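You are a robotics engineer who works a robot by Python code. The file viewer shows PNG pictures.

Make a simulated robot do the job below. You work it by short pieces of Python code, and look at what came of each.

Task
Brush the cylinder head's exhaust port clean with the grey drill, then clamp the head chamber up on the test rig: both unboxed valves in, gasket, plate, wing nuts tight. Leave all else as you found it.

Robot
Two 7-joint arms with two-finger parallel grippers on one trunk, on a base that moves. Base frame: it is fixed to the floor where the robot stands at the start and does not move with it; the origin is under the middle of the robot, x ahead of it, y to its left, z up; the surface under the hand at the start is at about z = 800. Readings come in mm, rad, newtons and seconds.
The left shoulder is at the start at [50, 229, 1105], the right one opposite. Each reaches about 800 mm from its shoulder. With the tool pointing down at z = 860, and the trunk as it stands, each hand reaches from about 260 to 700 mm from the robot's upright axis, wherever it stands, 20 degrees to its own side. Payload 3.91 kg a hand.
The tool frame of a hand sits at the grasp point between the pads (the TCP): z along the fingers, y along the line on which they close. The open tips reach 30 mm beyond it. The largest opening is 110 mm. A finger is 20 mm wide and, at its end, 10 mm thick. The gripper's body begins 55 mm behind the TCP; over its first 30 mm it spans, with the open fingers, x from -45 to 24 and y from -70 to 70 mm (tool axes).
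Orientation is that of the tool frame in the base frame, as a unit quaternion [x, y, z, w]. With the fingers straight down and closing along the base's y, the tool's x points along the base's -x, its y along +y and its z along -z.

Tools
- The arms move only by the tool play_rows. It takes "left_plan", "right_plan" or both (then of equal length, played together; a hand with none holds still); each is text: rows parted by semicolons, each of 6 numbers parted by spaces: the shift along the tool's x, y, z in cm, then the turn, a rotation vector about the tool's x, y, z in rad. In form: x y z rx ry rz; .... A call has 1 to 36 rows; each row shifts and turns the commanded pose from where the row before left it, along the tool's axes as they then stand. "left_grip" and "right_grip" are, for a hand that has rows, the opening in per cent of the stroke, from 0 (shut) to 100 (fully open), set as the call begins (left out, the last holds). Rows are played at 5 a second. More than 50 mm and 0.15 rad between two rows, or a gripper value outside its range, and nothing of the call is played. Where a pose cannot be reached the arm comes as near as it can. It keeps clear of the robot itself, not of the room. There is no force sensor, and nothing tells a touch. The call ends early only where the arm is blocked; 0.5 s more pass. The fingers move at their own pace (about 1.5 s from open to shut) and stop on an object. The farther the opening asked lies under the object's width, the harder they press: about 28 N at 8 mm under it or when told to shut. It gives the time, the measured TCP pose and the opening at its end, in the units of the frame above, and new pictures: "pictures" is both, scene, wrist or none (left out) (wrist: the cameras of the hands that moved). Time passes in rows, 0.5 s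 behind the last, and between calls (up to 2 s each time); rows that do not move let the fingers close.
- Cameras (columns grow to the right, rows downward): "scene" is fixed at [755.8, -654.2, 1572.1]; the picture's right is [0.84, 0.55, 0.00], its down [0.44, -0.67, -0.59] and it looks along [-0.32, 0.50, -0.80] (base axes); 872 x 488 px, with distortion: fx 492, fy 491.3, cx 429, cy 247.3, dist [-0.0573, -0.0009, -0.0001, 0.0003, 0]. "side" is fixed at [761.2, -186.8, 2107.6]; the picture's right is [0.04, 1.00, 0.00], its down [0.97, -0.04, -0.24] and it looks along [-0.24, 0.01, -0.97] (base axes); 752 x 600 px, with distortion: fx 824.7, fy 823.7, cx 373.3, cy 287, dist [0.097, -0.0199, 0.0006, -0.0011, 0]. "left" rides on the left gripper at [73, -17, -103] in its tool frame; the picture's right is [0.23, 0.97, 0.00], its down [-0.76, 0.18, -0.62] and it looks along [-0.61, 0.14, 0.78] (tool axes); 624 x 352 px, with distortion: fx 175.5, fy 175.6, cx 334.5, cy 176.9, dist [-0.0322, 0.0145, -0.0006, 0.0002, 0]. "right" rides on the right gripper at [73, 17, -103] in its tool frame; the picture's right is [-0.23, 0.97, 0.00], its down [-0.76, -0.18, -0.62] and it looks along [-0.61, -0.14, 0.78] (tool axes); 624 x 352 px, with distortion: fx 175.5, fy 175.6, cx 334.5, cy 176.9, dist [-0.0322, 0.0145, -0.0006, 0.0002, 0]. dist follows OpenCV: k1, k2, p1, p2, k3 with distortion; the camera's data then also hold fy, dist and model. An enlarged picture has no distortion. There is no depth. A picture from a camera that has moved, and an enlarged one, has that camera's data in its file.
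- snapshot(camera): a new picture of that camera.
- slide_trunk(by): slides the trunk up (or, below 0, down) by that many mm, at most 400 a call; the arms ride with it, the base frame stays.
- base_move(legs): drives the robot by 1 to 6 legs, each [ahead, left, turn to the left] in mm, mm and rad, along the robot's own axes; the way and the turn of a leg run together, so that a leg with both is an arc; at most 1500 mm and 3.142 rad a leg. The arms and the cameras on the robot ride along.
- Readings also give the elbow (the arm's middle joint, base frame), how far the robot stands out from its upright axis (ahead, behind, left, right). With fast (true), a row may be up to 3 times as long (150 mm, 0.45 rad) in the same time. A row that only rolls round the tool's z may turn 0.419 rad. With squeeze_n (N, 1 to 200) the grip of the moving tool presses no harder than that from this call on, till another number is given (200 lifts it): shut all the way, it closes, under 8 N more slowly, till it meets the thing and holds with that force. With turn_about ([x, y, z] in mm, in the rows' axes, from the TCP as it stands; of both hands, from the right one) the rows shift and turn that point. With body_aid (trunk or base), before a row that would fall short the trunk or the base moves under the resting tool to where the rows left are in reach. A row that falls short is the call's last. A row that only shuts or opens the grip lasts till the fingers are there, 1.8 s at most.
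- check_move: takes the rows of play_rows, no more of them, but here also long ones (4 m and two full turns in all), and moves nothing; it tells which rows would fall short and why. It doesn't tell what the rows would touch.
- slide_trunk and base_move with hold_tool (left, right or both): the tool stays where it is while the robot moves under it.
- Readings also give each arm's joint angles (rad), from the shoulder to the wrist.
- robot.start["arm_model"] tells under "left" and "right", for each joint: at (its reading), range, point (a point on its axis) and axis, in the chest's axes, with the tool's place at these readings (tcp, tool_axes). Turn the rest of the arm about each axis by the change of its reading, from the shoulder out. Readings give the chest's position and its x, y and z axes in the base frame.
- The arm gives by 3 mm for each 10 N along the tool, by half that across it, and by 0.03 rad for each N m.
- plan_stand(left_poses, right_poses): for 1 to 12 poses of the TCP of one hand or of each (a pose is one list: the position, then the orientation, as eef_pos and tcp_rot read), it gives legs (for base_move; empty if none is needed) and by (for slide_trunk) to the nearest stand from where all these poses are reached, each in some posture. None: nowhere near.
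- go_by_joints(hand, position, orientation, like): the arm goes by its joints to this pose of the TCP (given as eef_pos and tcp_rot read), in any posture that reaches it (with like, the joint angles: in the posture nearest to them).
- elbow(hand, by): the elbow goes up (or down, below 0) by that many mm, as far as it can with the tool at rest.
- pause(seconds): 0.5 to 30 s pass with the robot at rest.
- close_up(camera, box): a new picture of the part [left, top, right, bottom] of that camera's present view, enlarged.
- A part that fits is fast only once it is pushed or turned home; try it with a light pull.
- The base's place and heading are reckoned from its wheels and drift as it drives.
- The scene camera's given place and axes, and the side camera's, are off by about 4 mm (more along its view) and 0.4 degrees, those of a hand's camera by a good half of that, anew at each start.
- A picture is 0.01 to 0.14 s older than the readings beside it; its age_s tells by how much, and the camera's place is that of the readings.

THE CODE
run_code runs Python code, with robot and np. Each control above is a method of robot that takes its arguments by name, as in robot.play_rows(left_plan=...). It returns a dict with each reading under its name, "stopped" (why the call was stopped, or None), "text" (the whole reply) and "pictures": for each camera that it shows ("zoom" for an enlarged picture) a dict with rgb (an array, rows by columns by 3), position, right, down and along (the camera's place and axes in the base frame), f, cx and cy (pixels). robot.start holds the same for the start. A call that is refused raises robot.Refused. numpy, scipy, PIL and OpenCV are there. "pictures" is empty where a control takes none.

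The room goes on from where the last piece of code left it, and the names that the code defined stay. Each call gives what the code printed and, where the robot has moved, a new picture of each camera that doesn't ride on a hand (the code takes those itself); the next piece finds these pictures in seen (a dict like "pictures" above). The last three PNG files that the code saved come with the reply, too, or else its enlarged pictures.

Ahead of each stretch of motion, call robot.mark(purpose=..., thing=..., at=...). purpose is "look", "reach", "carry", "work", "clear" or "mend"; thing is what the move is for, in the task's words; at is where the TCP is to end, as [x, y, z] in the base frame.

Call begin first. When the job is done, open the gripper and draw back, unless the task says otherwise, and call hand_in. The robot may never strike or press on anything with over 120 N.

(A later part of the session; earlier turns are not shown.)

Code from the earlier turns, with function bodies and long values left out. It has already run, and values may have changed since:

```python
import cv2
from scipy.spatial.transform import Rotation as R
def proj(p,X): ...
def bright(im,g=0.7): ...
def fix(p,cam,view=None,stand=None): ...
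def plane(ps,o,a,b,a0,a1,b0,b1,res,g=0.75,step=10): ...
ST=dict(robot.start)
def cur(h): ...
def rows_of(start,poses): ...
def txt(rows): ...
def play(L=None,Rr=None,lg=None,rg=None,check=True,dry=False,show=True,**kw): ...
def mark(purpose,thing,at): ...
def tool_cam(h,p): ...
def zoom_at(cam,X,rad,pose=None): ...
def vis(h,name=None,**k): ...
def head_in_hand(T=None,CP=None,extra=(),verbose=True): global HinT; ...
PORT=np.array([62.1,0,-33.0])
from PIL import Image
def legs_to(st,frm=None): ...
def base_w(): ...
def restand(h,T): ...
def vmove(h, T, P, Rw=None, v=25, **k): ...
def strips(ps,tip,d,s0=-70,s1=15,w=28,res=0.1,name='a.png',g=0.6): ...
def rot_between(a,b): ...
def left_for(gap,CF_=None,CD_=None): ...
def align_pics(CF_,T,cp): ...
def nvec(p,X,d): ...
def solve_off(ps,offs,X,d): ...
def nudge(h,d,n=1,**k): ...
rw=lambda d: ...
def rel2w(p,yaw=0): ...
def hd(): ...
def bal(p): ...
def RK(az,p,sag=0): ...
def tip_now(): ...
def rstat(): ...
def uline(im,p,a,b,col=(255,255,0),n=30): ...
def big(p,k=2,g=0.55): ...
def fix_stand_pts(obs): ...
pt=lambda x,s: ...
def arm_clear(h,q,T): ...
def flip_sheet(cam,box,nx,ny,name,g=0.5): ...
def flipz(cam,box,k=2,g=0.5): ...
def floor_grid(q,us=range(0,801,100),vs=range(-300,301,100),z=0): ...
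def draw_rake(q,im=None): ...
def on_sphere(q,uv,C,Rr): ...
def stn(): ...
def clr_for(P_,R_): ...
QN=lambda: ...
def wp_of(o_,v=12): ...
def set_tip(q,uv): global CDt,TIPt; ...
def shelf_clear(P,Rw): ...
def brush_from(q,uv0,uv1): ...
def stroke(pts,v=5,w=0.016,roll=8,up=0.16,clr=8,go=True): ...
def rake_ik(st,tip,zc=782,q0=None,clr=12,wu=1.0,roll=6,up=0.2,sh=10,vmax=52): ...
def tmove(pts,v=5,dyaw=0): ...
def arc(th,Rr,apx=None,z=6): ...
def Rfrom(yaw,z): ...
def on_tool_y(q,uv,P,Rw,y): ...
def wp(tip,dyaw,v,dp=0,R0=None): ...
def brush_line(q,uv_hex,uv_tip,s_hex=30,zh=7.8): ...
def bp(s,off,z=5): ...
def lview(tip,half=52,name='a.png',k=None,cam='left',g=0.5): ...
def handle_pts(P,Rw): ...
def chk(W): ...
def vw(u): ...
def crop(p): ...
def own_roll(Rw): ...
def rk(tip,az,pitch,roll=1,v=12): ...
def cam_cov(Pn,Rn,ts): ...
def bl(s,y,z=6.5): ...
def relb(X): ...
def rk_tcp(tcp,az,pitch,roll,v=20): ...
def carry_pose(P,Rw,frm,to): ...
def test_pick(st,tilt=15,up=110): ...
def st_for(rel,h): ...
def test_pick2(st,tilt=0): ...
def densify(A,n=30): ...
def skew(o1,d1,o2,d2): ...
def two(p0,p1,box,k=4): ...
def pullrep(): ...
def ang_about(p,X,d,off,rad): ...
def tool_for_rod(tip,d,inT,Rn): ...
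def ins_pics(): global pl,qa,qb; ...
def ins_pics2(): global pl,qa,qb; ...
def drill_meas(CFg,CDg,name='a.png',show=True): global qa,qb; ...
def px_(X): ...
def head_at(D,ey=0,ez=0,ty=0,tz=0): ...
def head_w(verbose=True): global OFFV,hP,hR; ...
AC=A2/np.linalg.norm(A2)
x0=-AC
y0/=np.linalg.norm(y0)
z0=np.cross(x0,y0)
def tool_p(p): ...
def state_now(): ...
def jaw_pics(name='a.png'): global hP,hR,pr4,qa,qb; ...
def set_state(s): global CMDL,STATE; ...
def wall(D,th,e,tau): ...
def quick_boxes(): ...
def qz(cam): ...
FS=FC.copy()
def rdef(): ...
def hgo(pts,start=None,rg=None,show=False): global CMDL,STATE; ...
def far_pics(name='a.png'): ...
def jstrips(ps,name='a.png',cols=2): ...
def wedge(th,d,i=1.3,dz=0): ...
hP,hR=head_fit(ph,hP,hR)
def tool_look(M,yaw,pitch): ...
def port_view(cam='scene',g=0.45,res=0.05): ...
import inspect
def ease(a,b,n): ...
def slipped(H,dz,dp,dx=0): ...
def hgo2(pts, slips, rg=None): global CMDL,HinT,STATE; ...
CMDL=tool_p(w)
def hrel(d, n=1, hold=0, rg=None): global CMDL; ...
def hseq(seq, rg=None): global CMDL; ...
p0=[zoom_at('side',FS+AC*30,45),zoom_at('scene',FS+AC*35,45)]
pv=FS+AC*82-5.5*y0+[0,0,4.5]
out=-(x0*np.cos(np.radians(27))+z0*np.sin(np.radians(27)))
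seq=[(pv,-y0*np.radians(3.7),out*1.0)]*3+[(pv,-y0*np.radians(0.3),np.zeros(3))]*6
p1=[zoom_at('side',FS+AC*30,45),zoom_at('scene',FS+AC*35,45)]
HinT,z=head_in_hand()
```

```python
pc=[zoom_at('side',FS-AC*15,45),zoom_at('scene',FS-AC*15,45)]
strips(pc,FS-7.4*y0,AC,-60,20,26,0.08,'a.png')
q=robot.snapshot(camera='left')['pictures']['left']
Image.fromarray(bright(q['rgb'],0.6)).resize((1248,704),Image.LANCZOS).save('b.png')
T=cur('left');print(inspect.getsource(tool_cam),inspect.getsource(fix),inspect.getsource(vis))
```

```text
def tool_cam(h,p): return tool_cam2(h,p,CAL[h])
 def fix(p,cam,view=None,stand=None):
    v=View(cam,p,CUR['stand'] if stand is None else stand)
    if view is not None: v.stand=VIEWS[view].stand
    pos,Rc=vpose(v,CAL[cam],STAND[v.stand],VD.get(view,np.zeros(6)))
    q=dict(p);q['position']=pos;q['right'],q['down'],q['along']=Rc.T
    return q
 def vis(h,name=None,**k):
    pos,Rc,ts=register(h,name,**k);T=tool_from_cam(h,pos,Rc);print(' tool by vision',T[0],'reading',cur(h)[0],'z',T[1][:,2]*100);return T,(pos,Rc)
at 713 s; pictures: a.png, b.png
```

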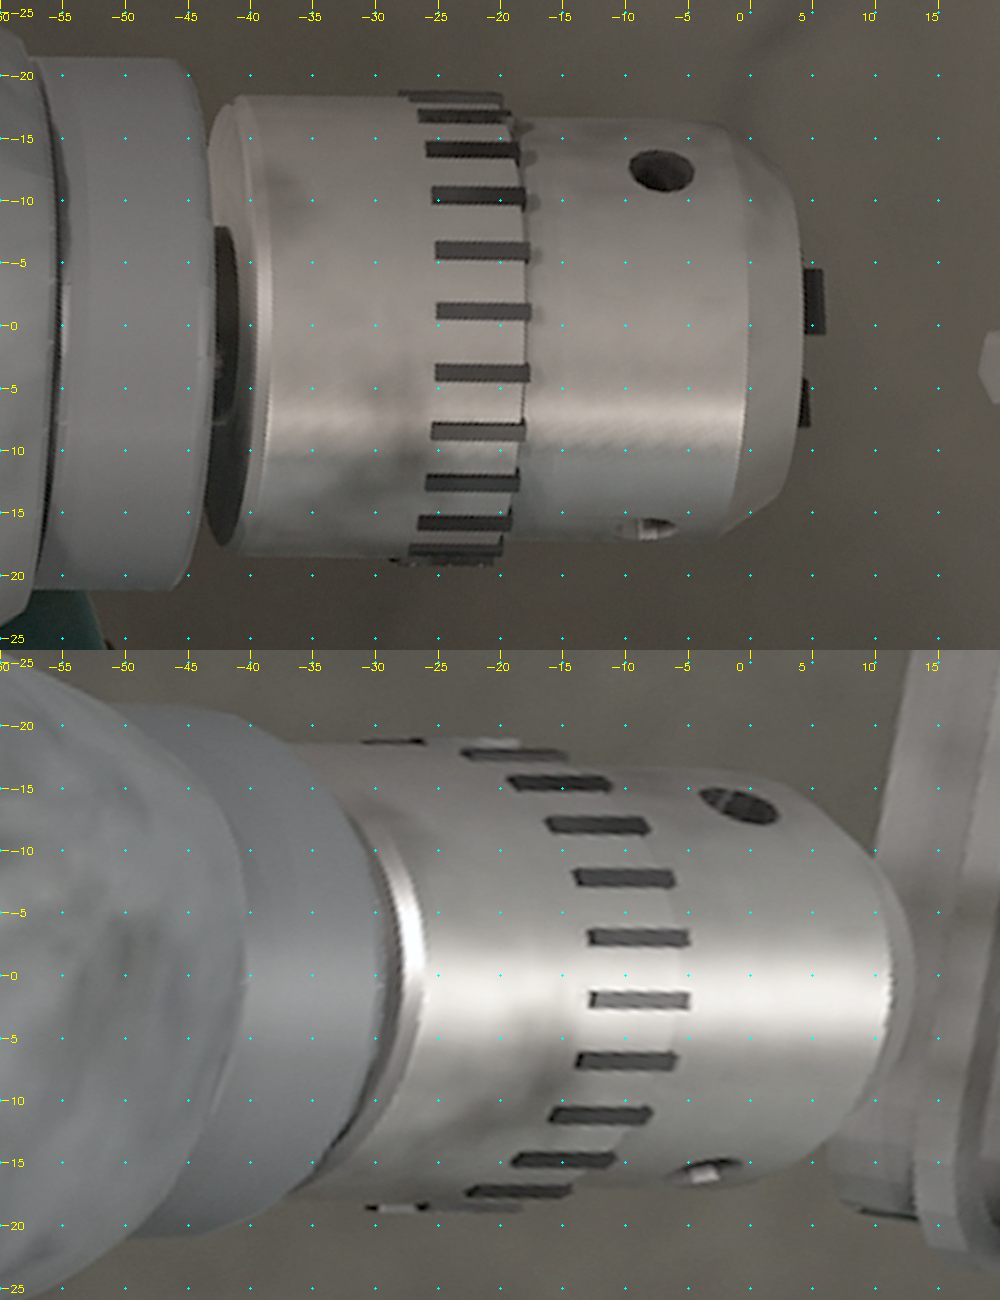

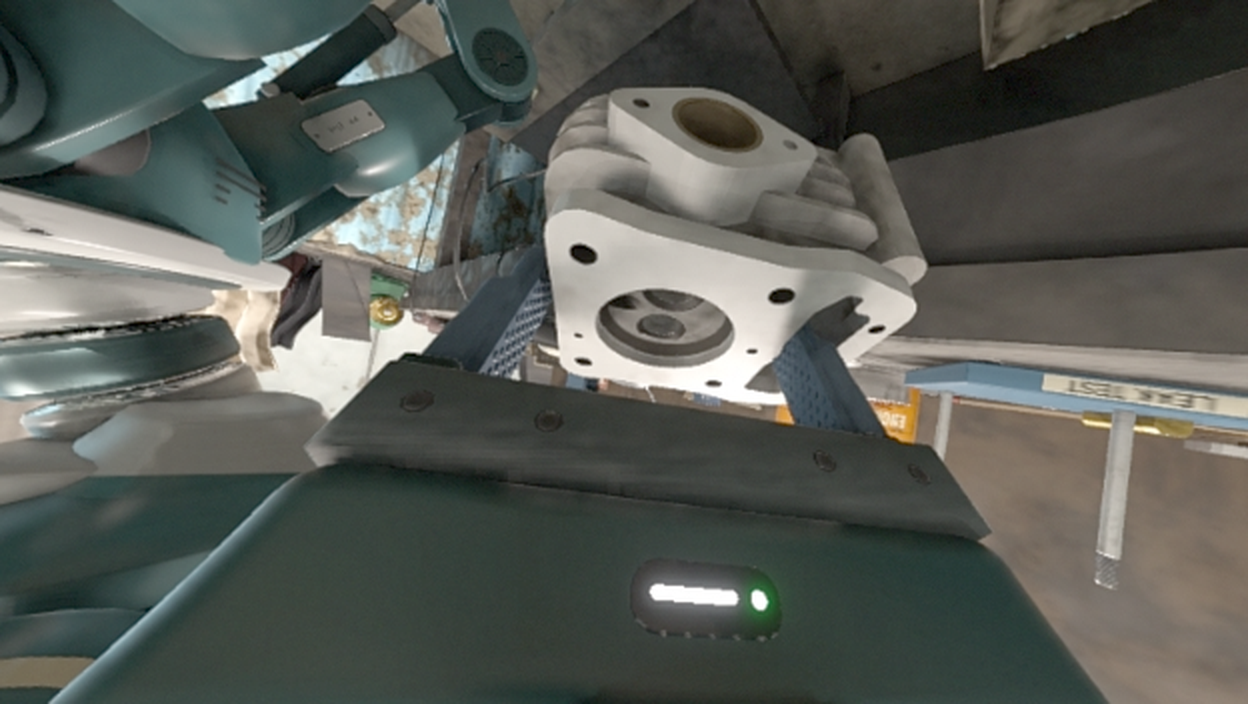

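```python
def stri(ps,obs,O=None):
    O=FS if O is None else O
    A=np.zeros((3,3));b=np.zeros(3);Ms=[]
    for p,(al,lat) in zip(ps,obs):
        X=O+nvec(p,O,AC)*lat+AC*al;d=X-p['position'];d/=np.linalg.norm(d);M=np.eye(3)-np.outer(d,d);A+=M;b+=M@X;Ms.append((M,X))
    x=np.linalg.solve(A,b);return x,[round(float(np.linalg.norm(M@(x-X))),2) for M,X in Ms]
def alz(X): v=X-FS;return np.array([v@AC,-v@y0,v[2]]).round(2)
ps=[zoom_at('side',FS+AC*35,40),zoom_at('scene',FS+AC*38,40)]
E_,e=stri(ps,[(19.8,10.4),(26.7,10.0)]);print(alz(E_),e,hR.T@(E_-hP)-PORT)
J_,e=stri(ps,[(45.5,6.6),(43.5,6.4)]);print(alz(J_),e,hR.T@(J_-hP)-PORT)
C_,e=stri(ps,[(63,3.3),(54.5,4.5)]);print(alz(C_),e,hR.T@(C_-hP)-PORT)
d=(C_-E_)/np.linalg.norm(C_-E_);print(hR.T@d,np.linalg.norm(C_-E_),np.linalg.norm(J_-E_))
def circ(c,d,r,n=60):
    e1=np.cross(d,[0,0,1.]);e1/=np.linalg.norm(e1);e2=np.cross(e1,d);a=np.linspace(0,2*np.pi,n,endpoint=False)
    return c+r*(np.outer(np.cos(a),e1)+np.outer(np.sin(a),e2))
def ov(ps,pts,b0=-10,b1=75,a0=-12,a1=24,res=0.065,name='a.png',g=0.55):
    ims=[]
    for p in ps:
        n=nvec(p,FS,AC);im=plane([p],FS,n,AC,a0,a1,b0,b1,res,g=g,step=5).copy();N=np.cross(n,AC)
        for X in pts:
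            v=X-p['position'];Y=p['position']+v*((FS-p['position'])@N)/(v@N)-FS
            cv2.circle(im,(int(round((Y@AC-b0)/res)),int(round((Y@n-a0)/res))),1,(255,0,0),-1)
        ims.append(im)
    Image.fromarray(np.vstack(ims)).save(name)
CH=FS+AC*(-3.0)-7.8*y0
ov(ps,np.vstack([circ(E_,d,3.4,24),circ(J_,d,4.4,24),circ(C_,d,8.3),circ(CH,AC,16.7),circ(hP+hR@PORT,hR[:,0],13.0)]))
```

```text
[18.18  7.77 11.15] [0.12, 0.12] [46.42 -2.54 -5.11]
[46.17  7.06 -1.59] [0.22, 0.22] [15.74 -1.74 -3.05]
[ 65.74   6.64 -11.08] [0.15, 0.15] [-5.98 -1.26 -2.13]
[-1.    0.02  0.06] 52.49989621208233 30.753613699688533
at 713 s; pictures: a.png
```

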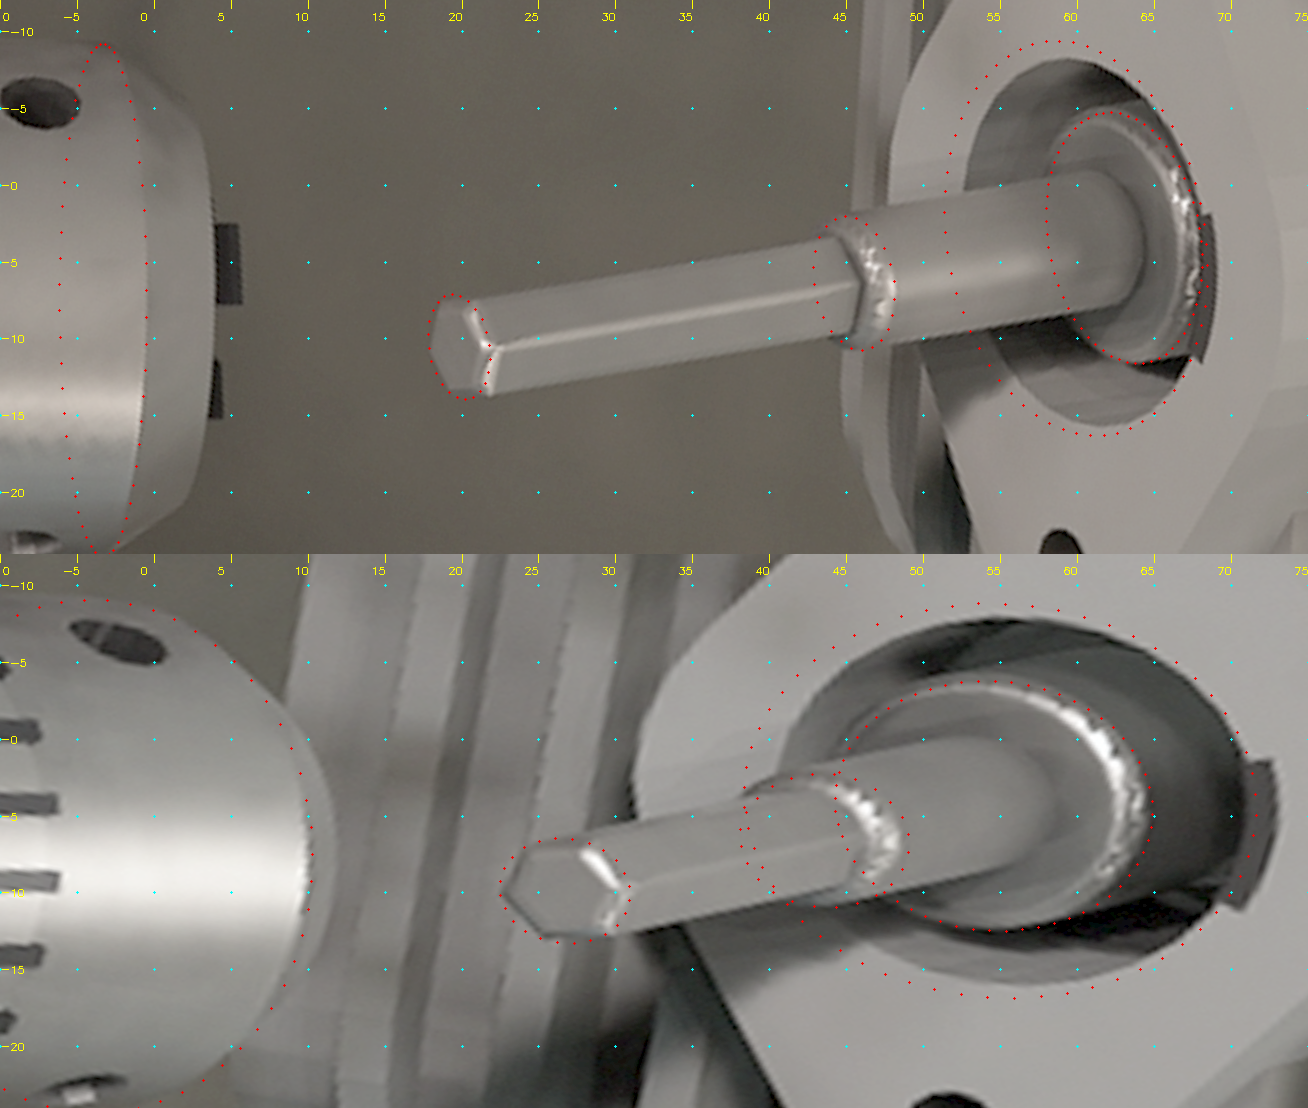

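```python
ACn=AC-y0*np.radians(0.65);ACn/=np.linalg.norm(ACn)
def rot_to(a,b):
    ax=np.cross(a,b);s=np.linalg.norm(ax);return ax/s*np.arctan2(s,a@b) if s>1e-9 else np.zeros(3)
def hmove(pv,rv,sh,n,purpose='mend',thing='end brush',hold=0,rg=None,lin_=False):
    global CMDL
    P,Rw=CMDL;poses=[]
    for k in range(1,n+1):
        f=k/n if lin_ else 0.5-0.5*np.cos(np.pi*k/n);Q=R.from_rotvec(np.array(rv)*f).as_matrix();poses.append((pv+Q@(P-pv)+np.array(sh)*f,Q@Rw))
    poses+=[poses[-1]]*hold
    L=rows_of(CMDL,poses);mark(purpose,thing,poses[-1][0])
    t=robot.check_move(left_plan=txt(L))['text']
    if 'short' in t: print(t);return
    r=play(L,[np.zeros(6)]*len(L) if rg is not None else None,rg=rg,check=False,show=False);CMDL=poses[-1]
    print('t',r['clock'],r['stopped'],'cur-cmd',alz(FS+cur('left')[0]-CMDL[0]),'w',ST['right_gripper_width']);return r
tgt=FS+AC*12.5-7.9*y0
rv=rot_to(d,ACn);print(np.degrees(np.linalg.norm(rv)))
print('cur-cmd',alz(FS+cur('left')[0]-CMDL[0]))
r=hmove(E_,rv,tgt-E_,8)
ps=[zoom_at('side',FS+AC*30,42),zoom_at('scene',FS+AC*32,42)]
ov(ps,np.vstack([circ(tgt,ACn,3.4,24),circ(tgt+ACn*30.7,ACn,4.4,24),circ(tgt+ACn*52.5,ACn,8.3),circ(CH,AC,16.7)]))
```

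```text
25.08738114690792
cur-cmd [ 1.36 -0.95 -0.83]
t 715.9 None cur-cmd [-0.56  0.36  0.01] w 65.8
at 716 s; pictures: scene, side, a.png
```

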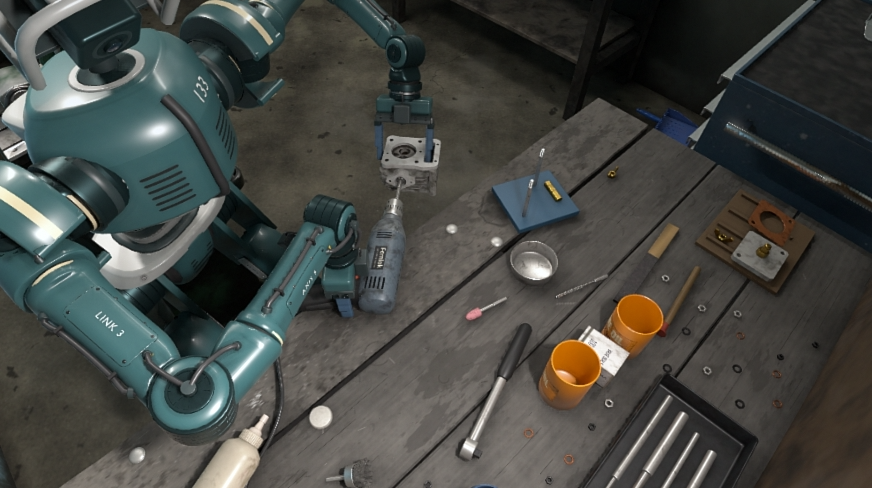

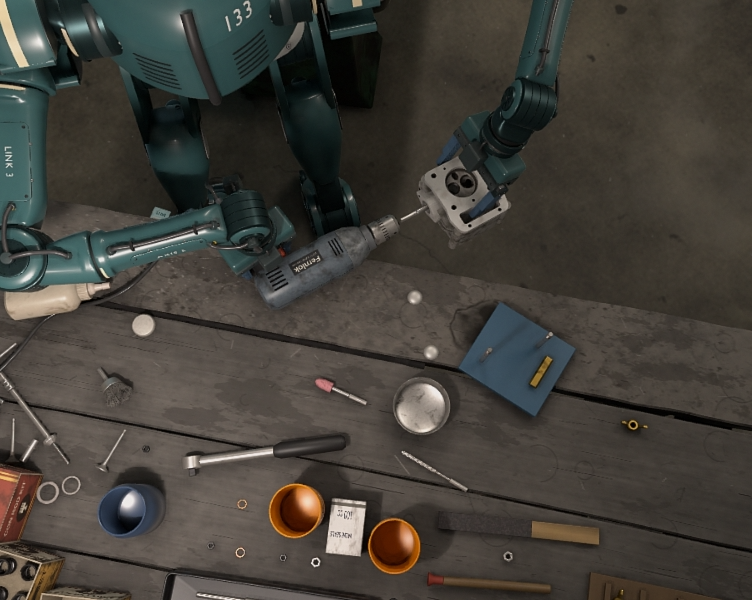

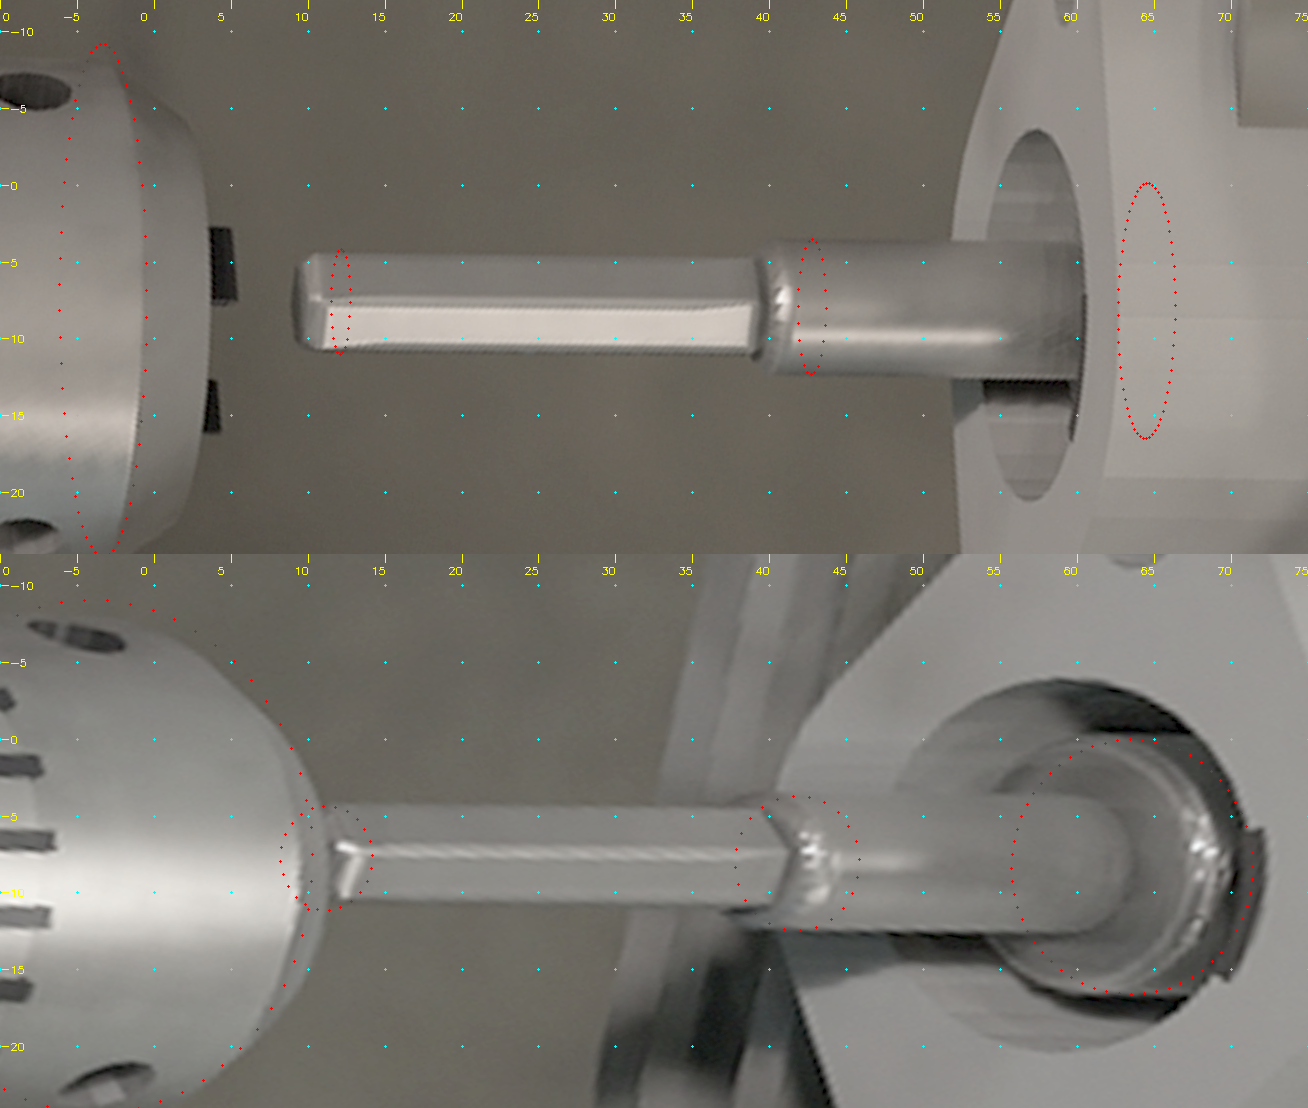

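```python
E1_=FS+AC*10.2-7.6*y0+[0,0,0.5]
r=hmove(E1_,np.zeros(3),-1.25*y0+np.array([0,0,-0.8])-ACn*3.5,3)
ps=[zoom_at('side',FS+AC*28,42),zoom_at('scene',FS+AC*30,42)]
CH=FS+AC*(-3.5)-8.8*y0+[0,0,-0.4]
t1=FS+AC*6.7-8.85*y0+[0,0,-0.3]
ov(ps,np.vstack([circ(t1,ACn,3.4,24),circ(t1+ACn*30.7,ACn,4.4,24),circ(t1+ACn*52.5,ACn,8.3),circ(CH,AC,16.7)]))
```

```text
t 716.9 None cur-cmd [ 0.25 -0.92  0.81] w 65.8
at 717 s; pictures: scene, side, a.png
```

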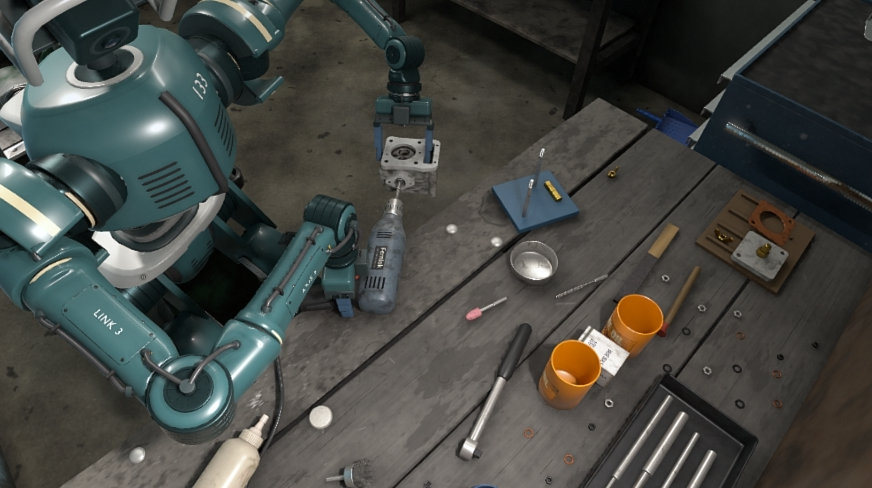

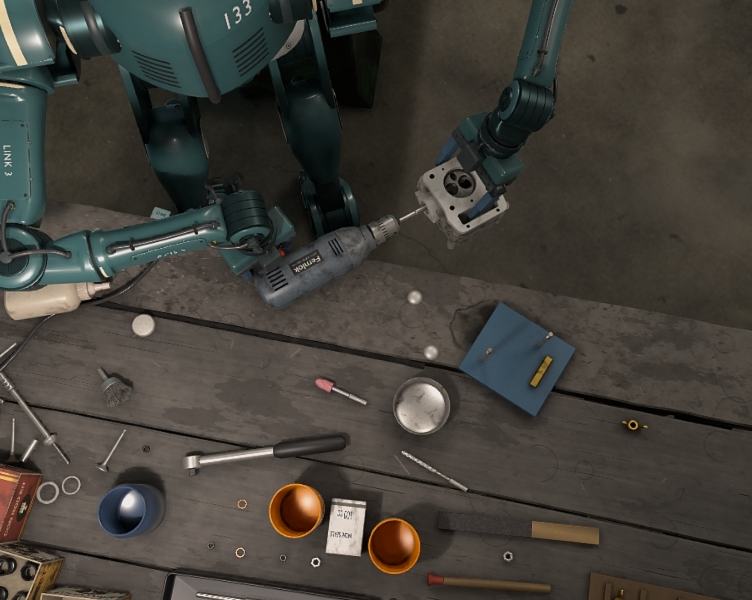

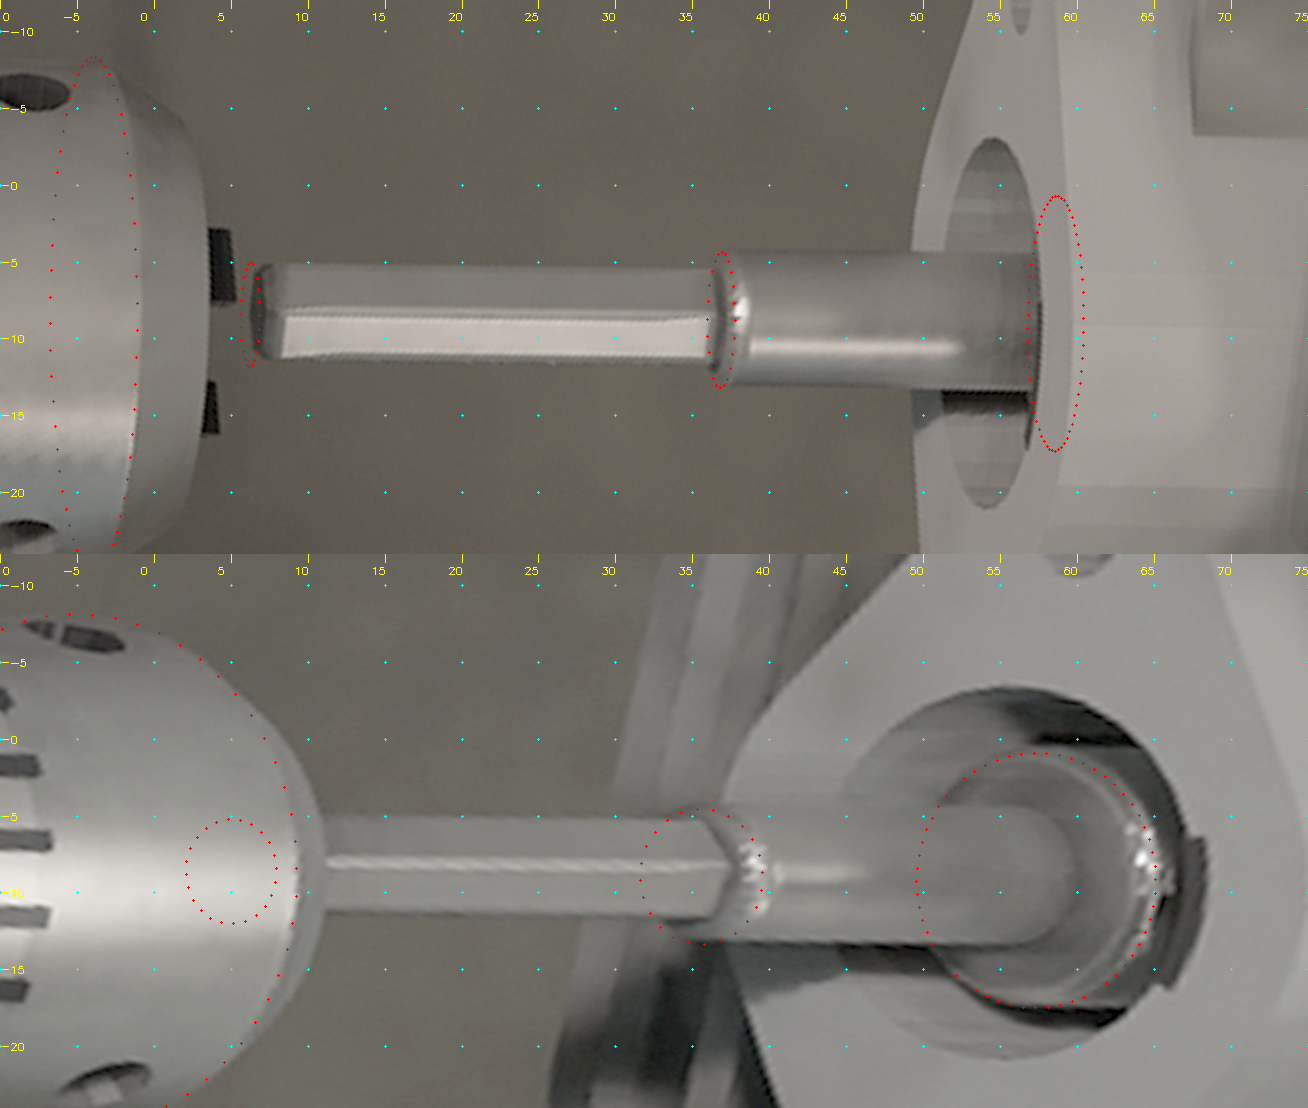

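```python
r=hmove(E1_,np.zeros(3),-0.4*y0-ACn*9,4,lin_=True)
ps=[zoom_at('side',FS+AC*25,42),zoom_at('scene',FS+AC*27,42)]
t1=FS+AC*(-1.5)-8.85*y0+[0,0,-0.4]
ov(ps,np.vstack([circ(t1+ACn*30.7,ACn,4.4,24),circ(t1+ACn*52.5,ACn,8.3),circ(CH,AC,16.7)]))
```

```text
t 718.0 None cur-cmd [ 1.56  0.29 -0.8 ] w 65.9
at 718 s; pictures: scene, side, a.png
```

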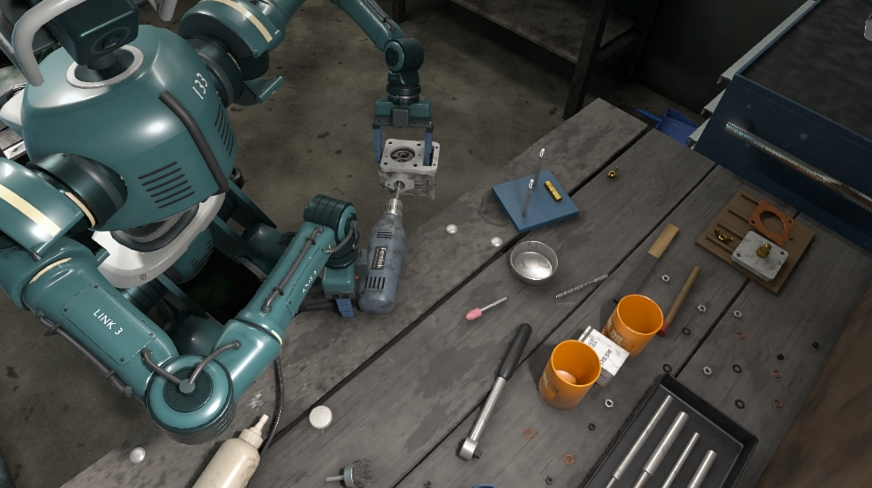

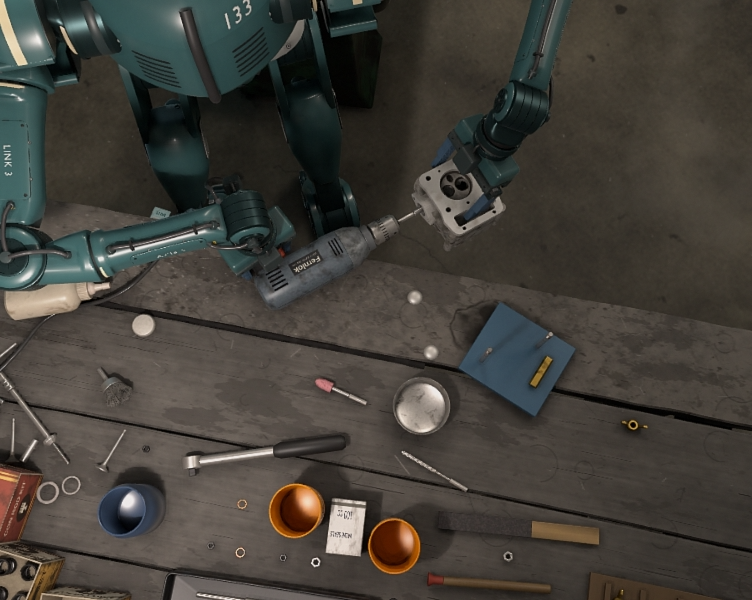

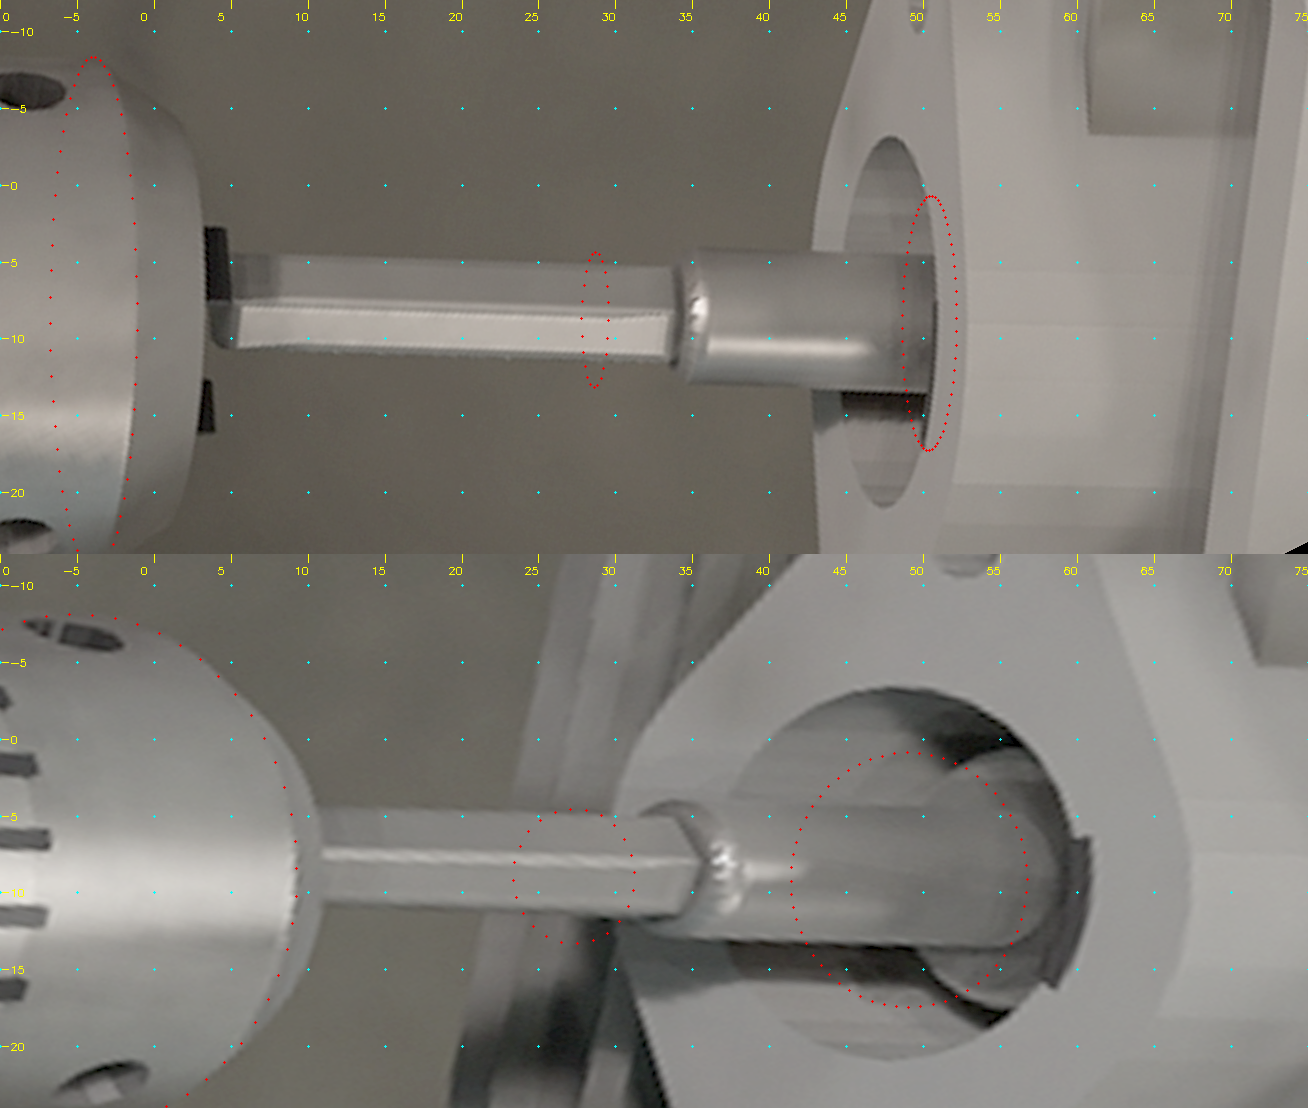

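```python
r=hmove(E1_,np.zeros(3),-1.0*y0+ACn*3.6,3)
ps=[zoom_at('side',FS+AC*25,42),zoom_at('scene',FS+AC*27,42)]
t1=FS+AC*(6.5)-8.85*y0+[0,0,-0.4]
ov(ps,np.vstack([circ(t1,ACn,3.4,24),circ(t1+ACn*30.7,ACn,4.4,24),circ(t1+ACn*52.5,ACn,8.3),circ(CH,AC,16.7)]),b0=-8,b1=62,res=0.055)
```

```text
t 718.9 None cur-cmd [-0.05 -1.46 -1.19] w 65.9
at 719 s; pictures: scene, side, a.png
```

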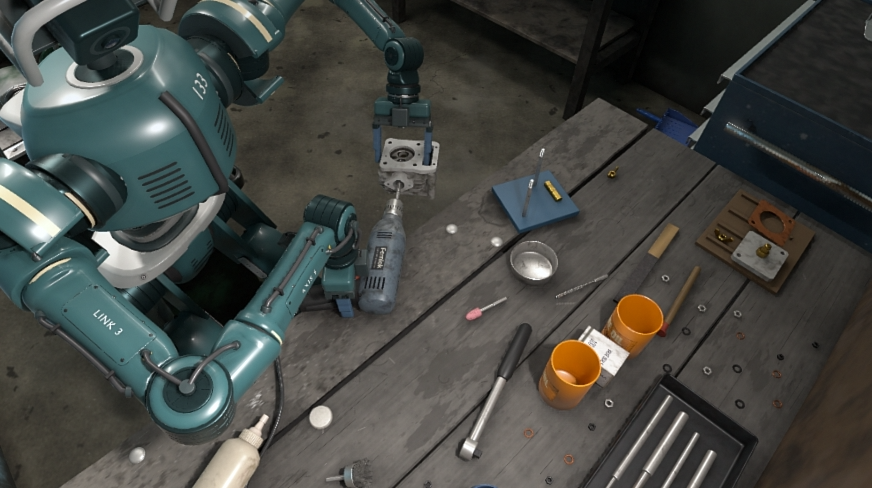

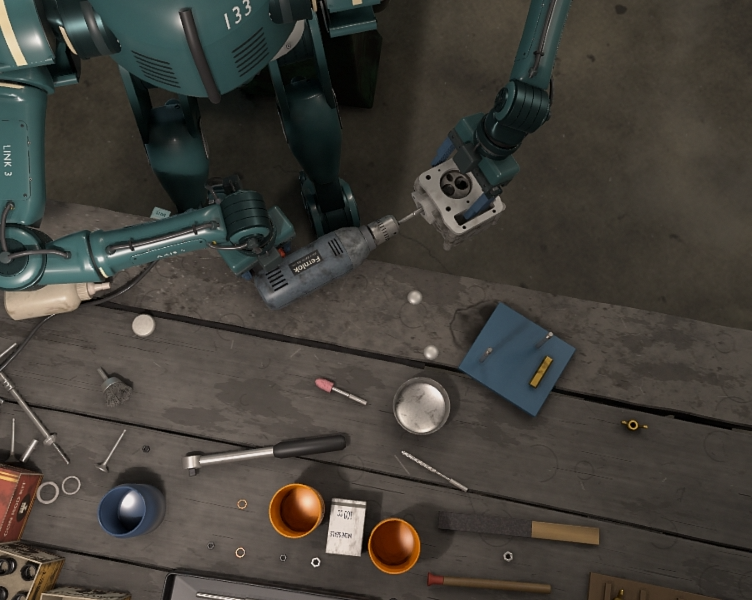

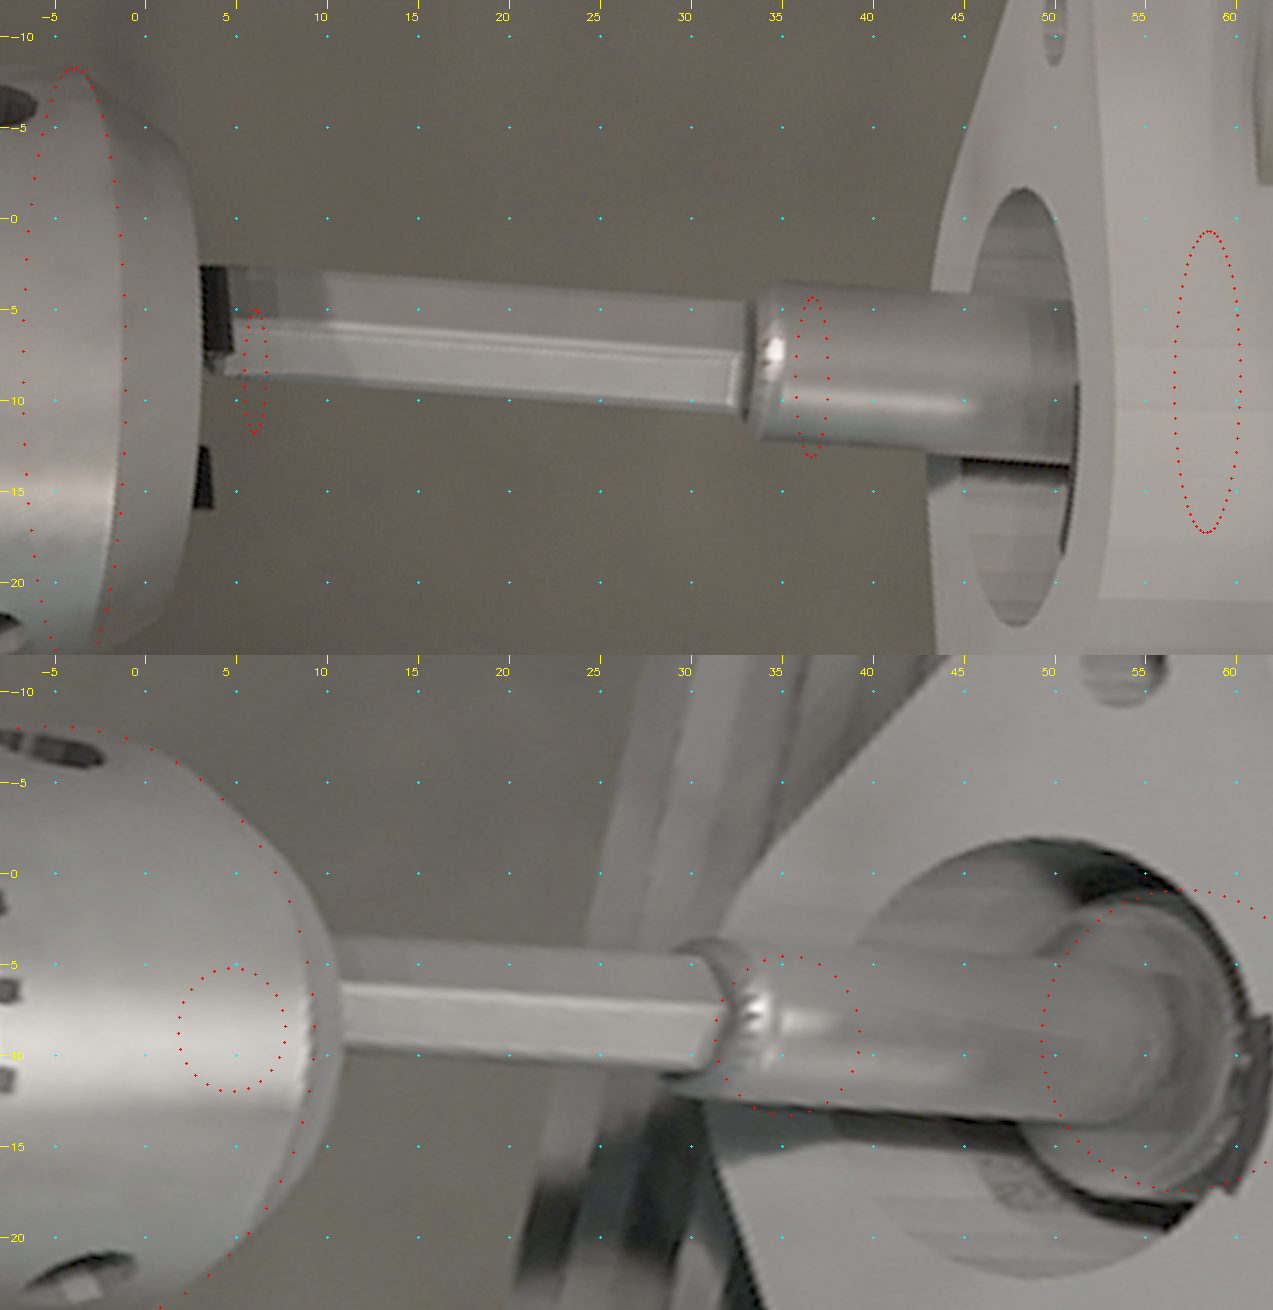

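```python
r=hmove(E1_,np.zeros(3),ACn*5.5,3)
ps=[zoom_at('side',FS+AC*25,42),zoom_at('scene',FS+AC*27,42)]
t1=FS+AC*(9)-8.85*y0+[0,0,-0.4]
ov(ps,np.vstack([circ(t1,ACn,3.4,24),circ(t1+ACn*30.7,ACn,4.4,24),circ(t1+ACn*52.5,ACn,8.3),circ(CH,AC,16.7)]),b0=-4,b1=68,res=0.055)
```

```text
t 719.8 None cur-cmd [-0.51 -0.91  1.21] w 65.9
at 720 s; pictures: scene, side, a.png
```

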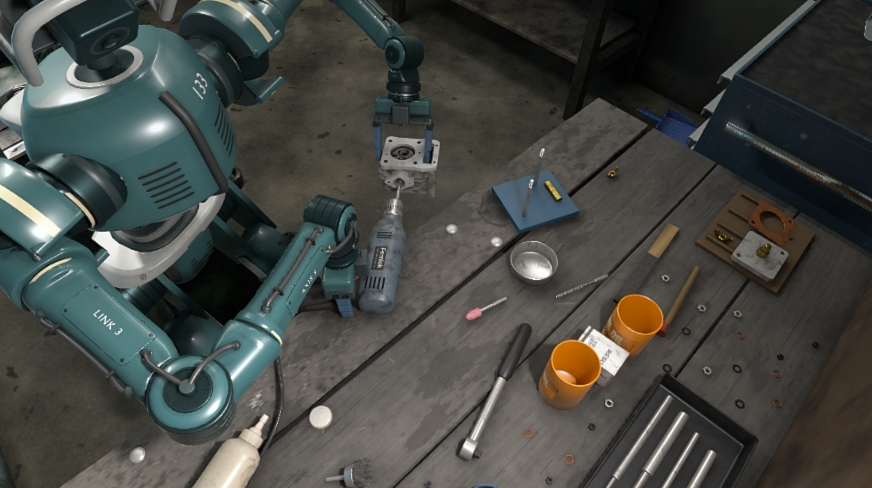

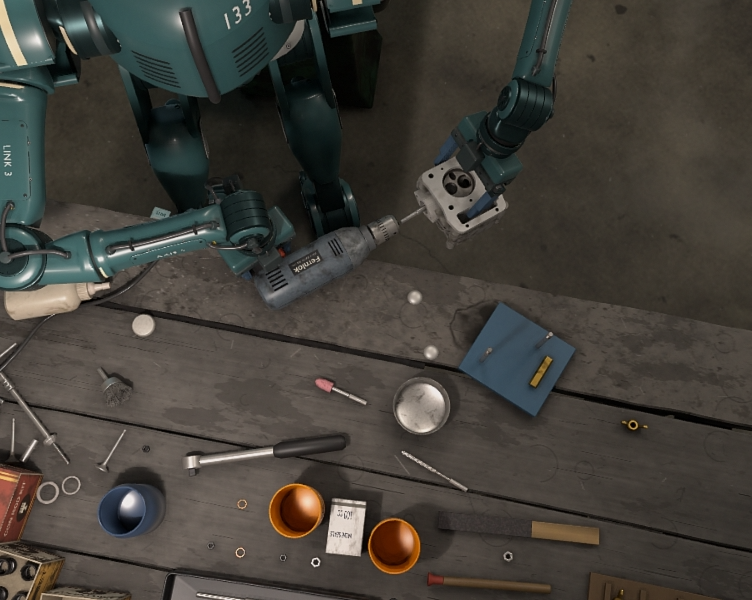

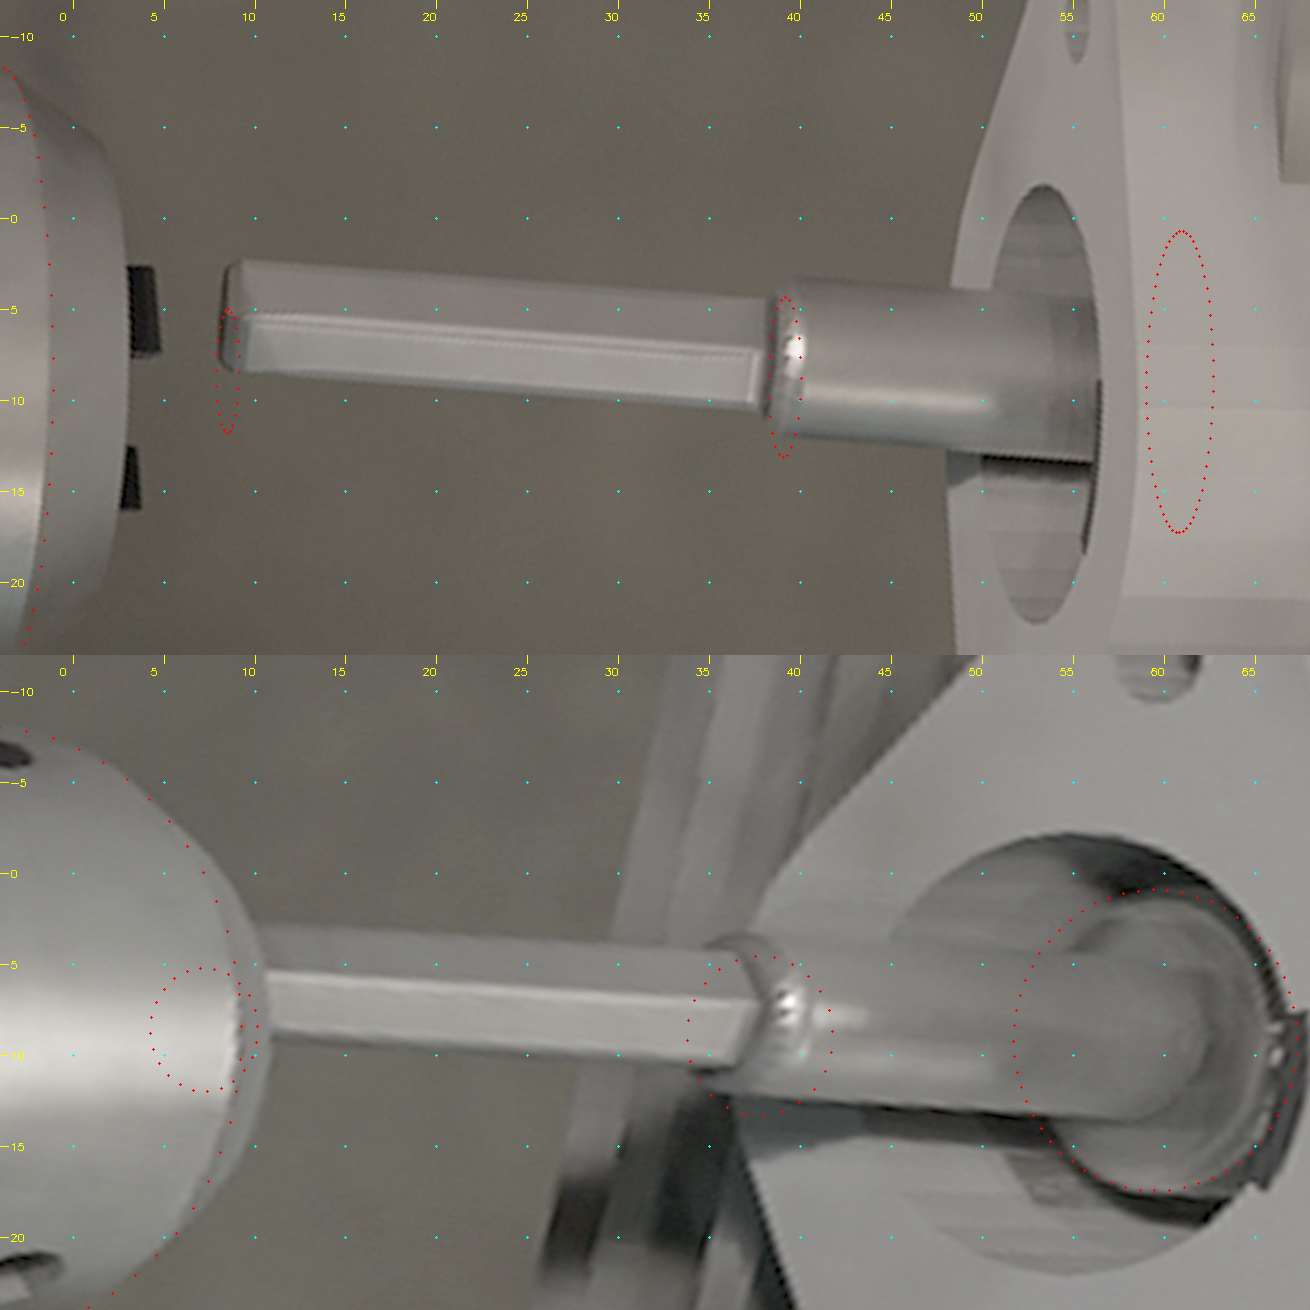

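```python
q=fix(robot.snapshot(camera='right')['pictures']['right'],'right')
print(proj(q,[FS,FS+AC*50]),alz(q['position']))
Image.fromarray(bright(q['rgb'],0.7)).resize((1248,704),Image.LANCZOS).save('b.png')
try:
    z=zoom_at('right',FS+AC*20-8*y0,45);Image.fromarray(bright(z['rgb'],0.6)).resize((1248,704),Image.LANCZOS).save('a.png')
except Exception as e: print(e)
```

```text
[[571.09 202.39]
 [641.12 200.18]] [-207.05  132.71  109.21]
at 720 s; pictures: b.png, a.png
```

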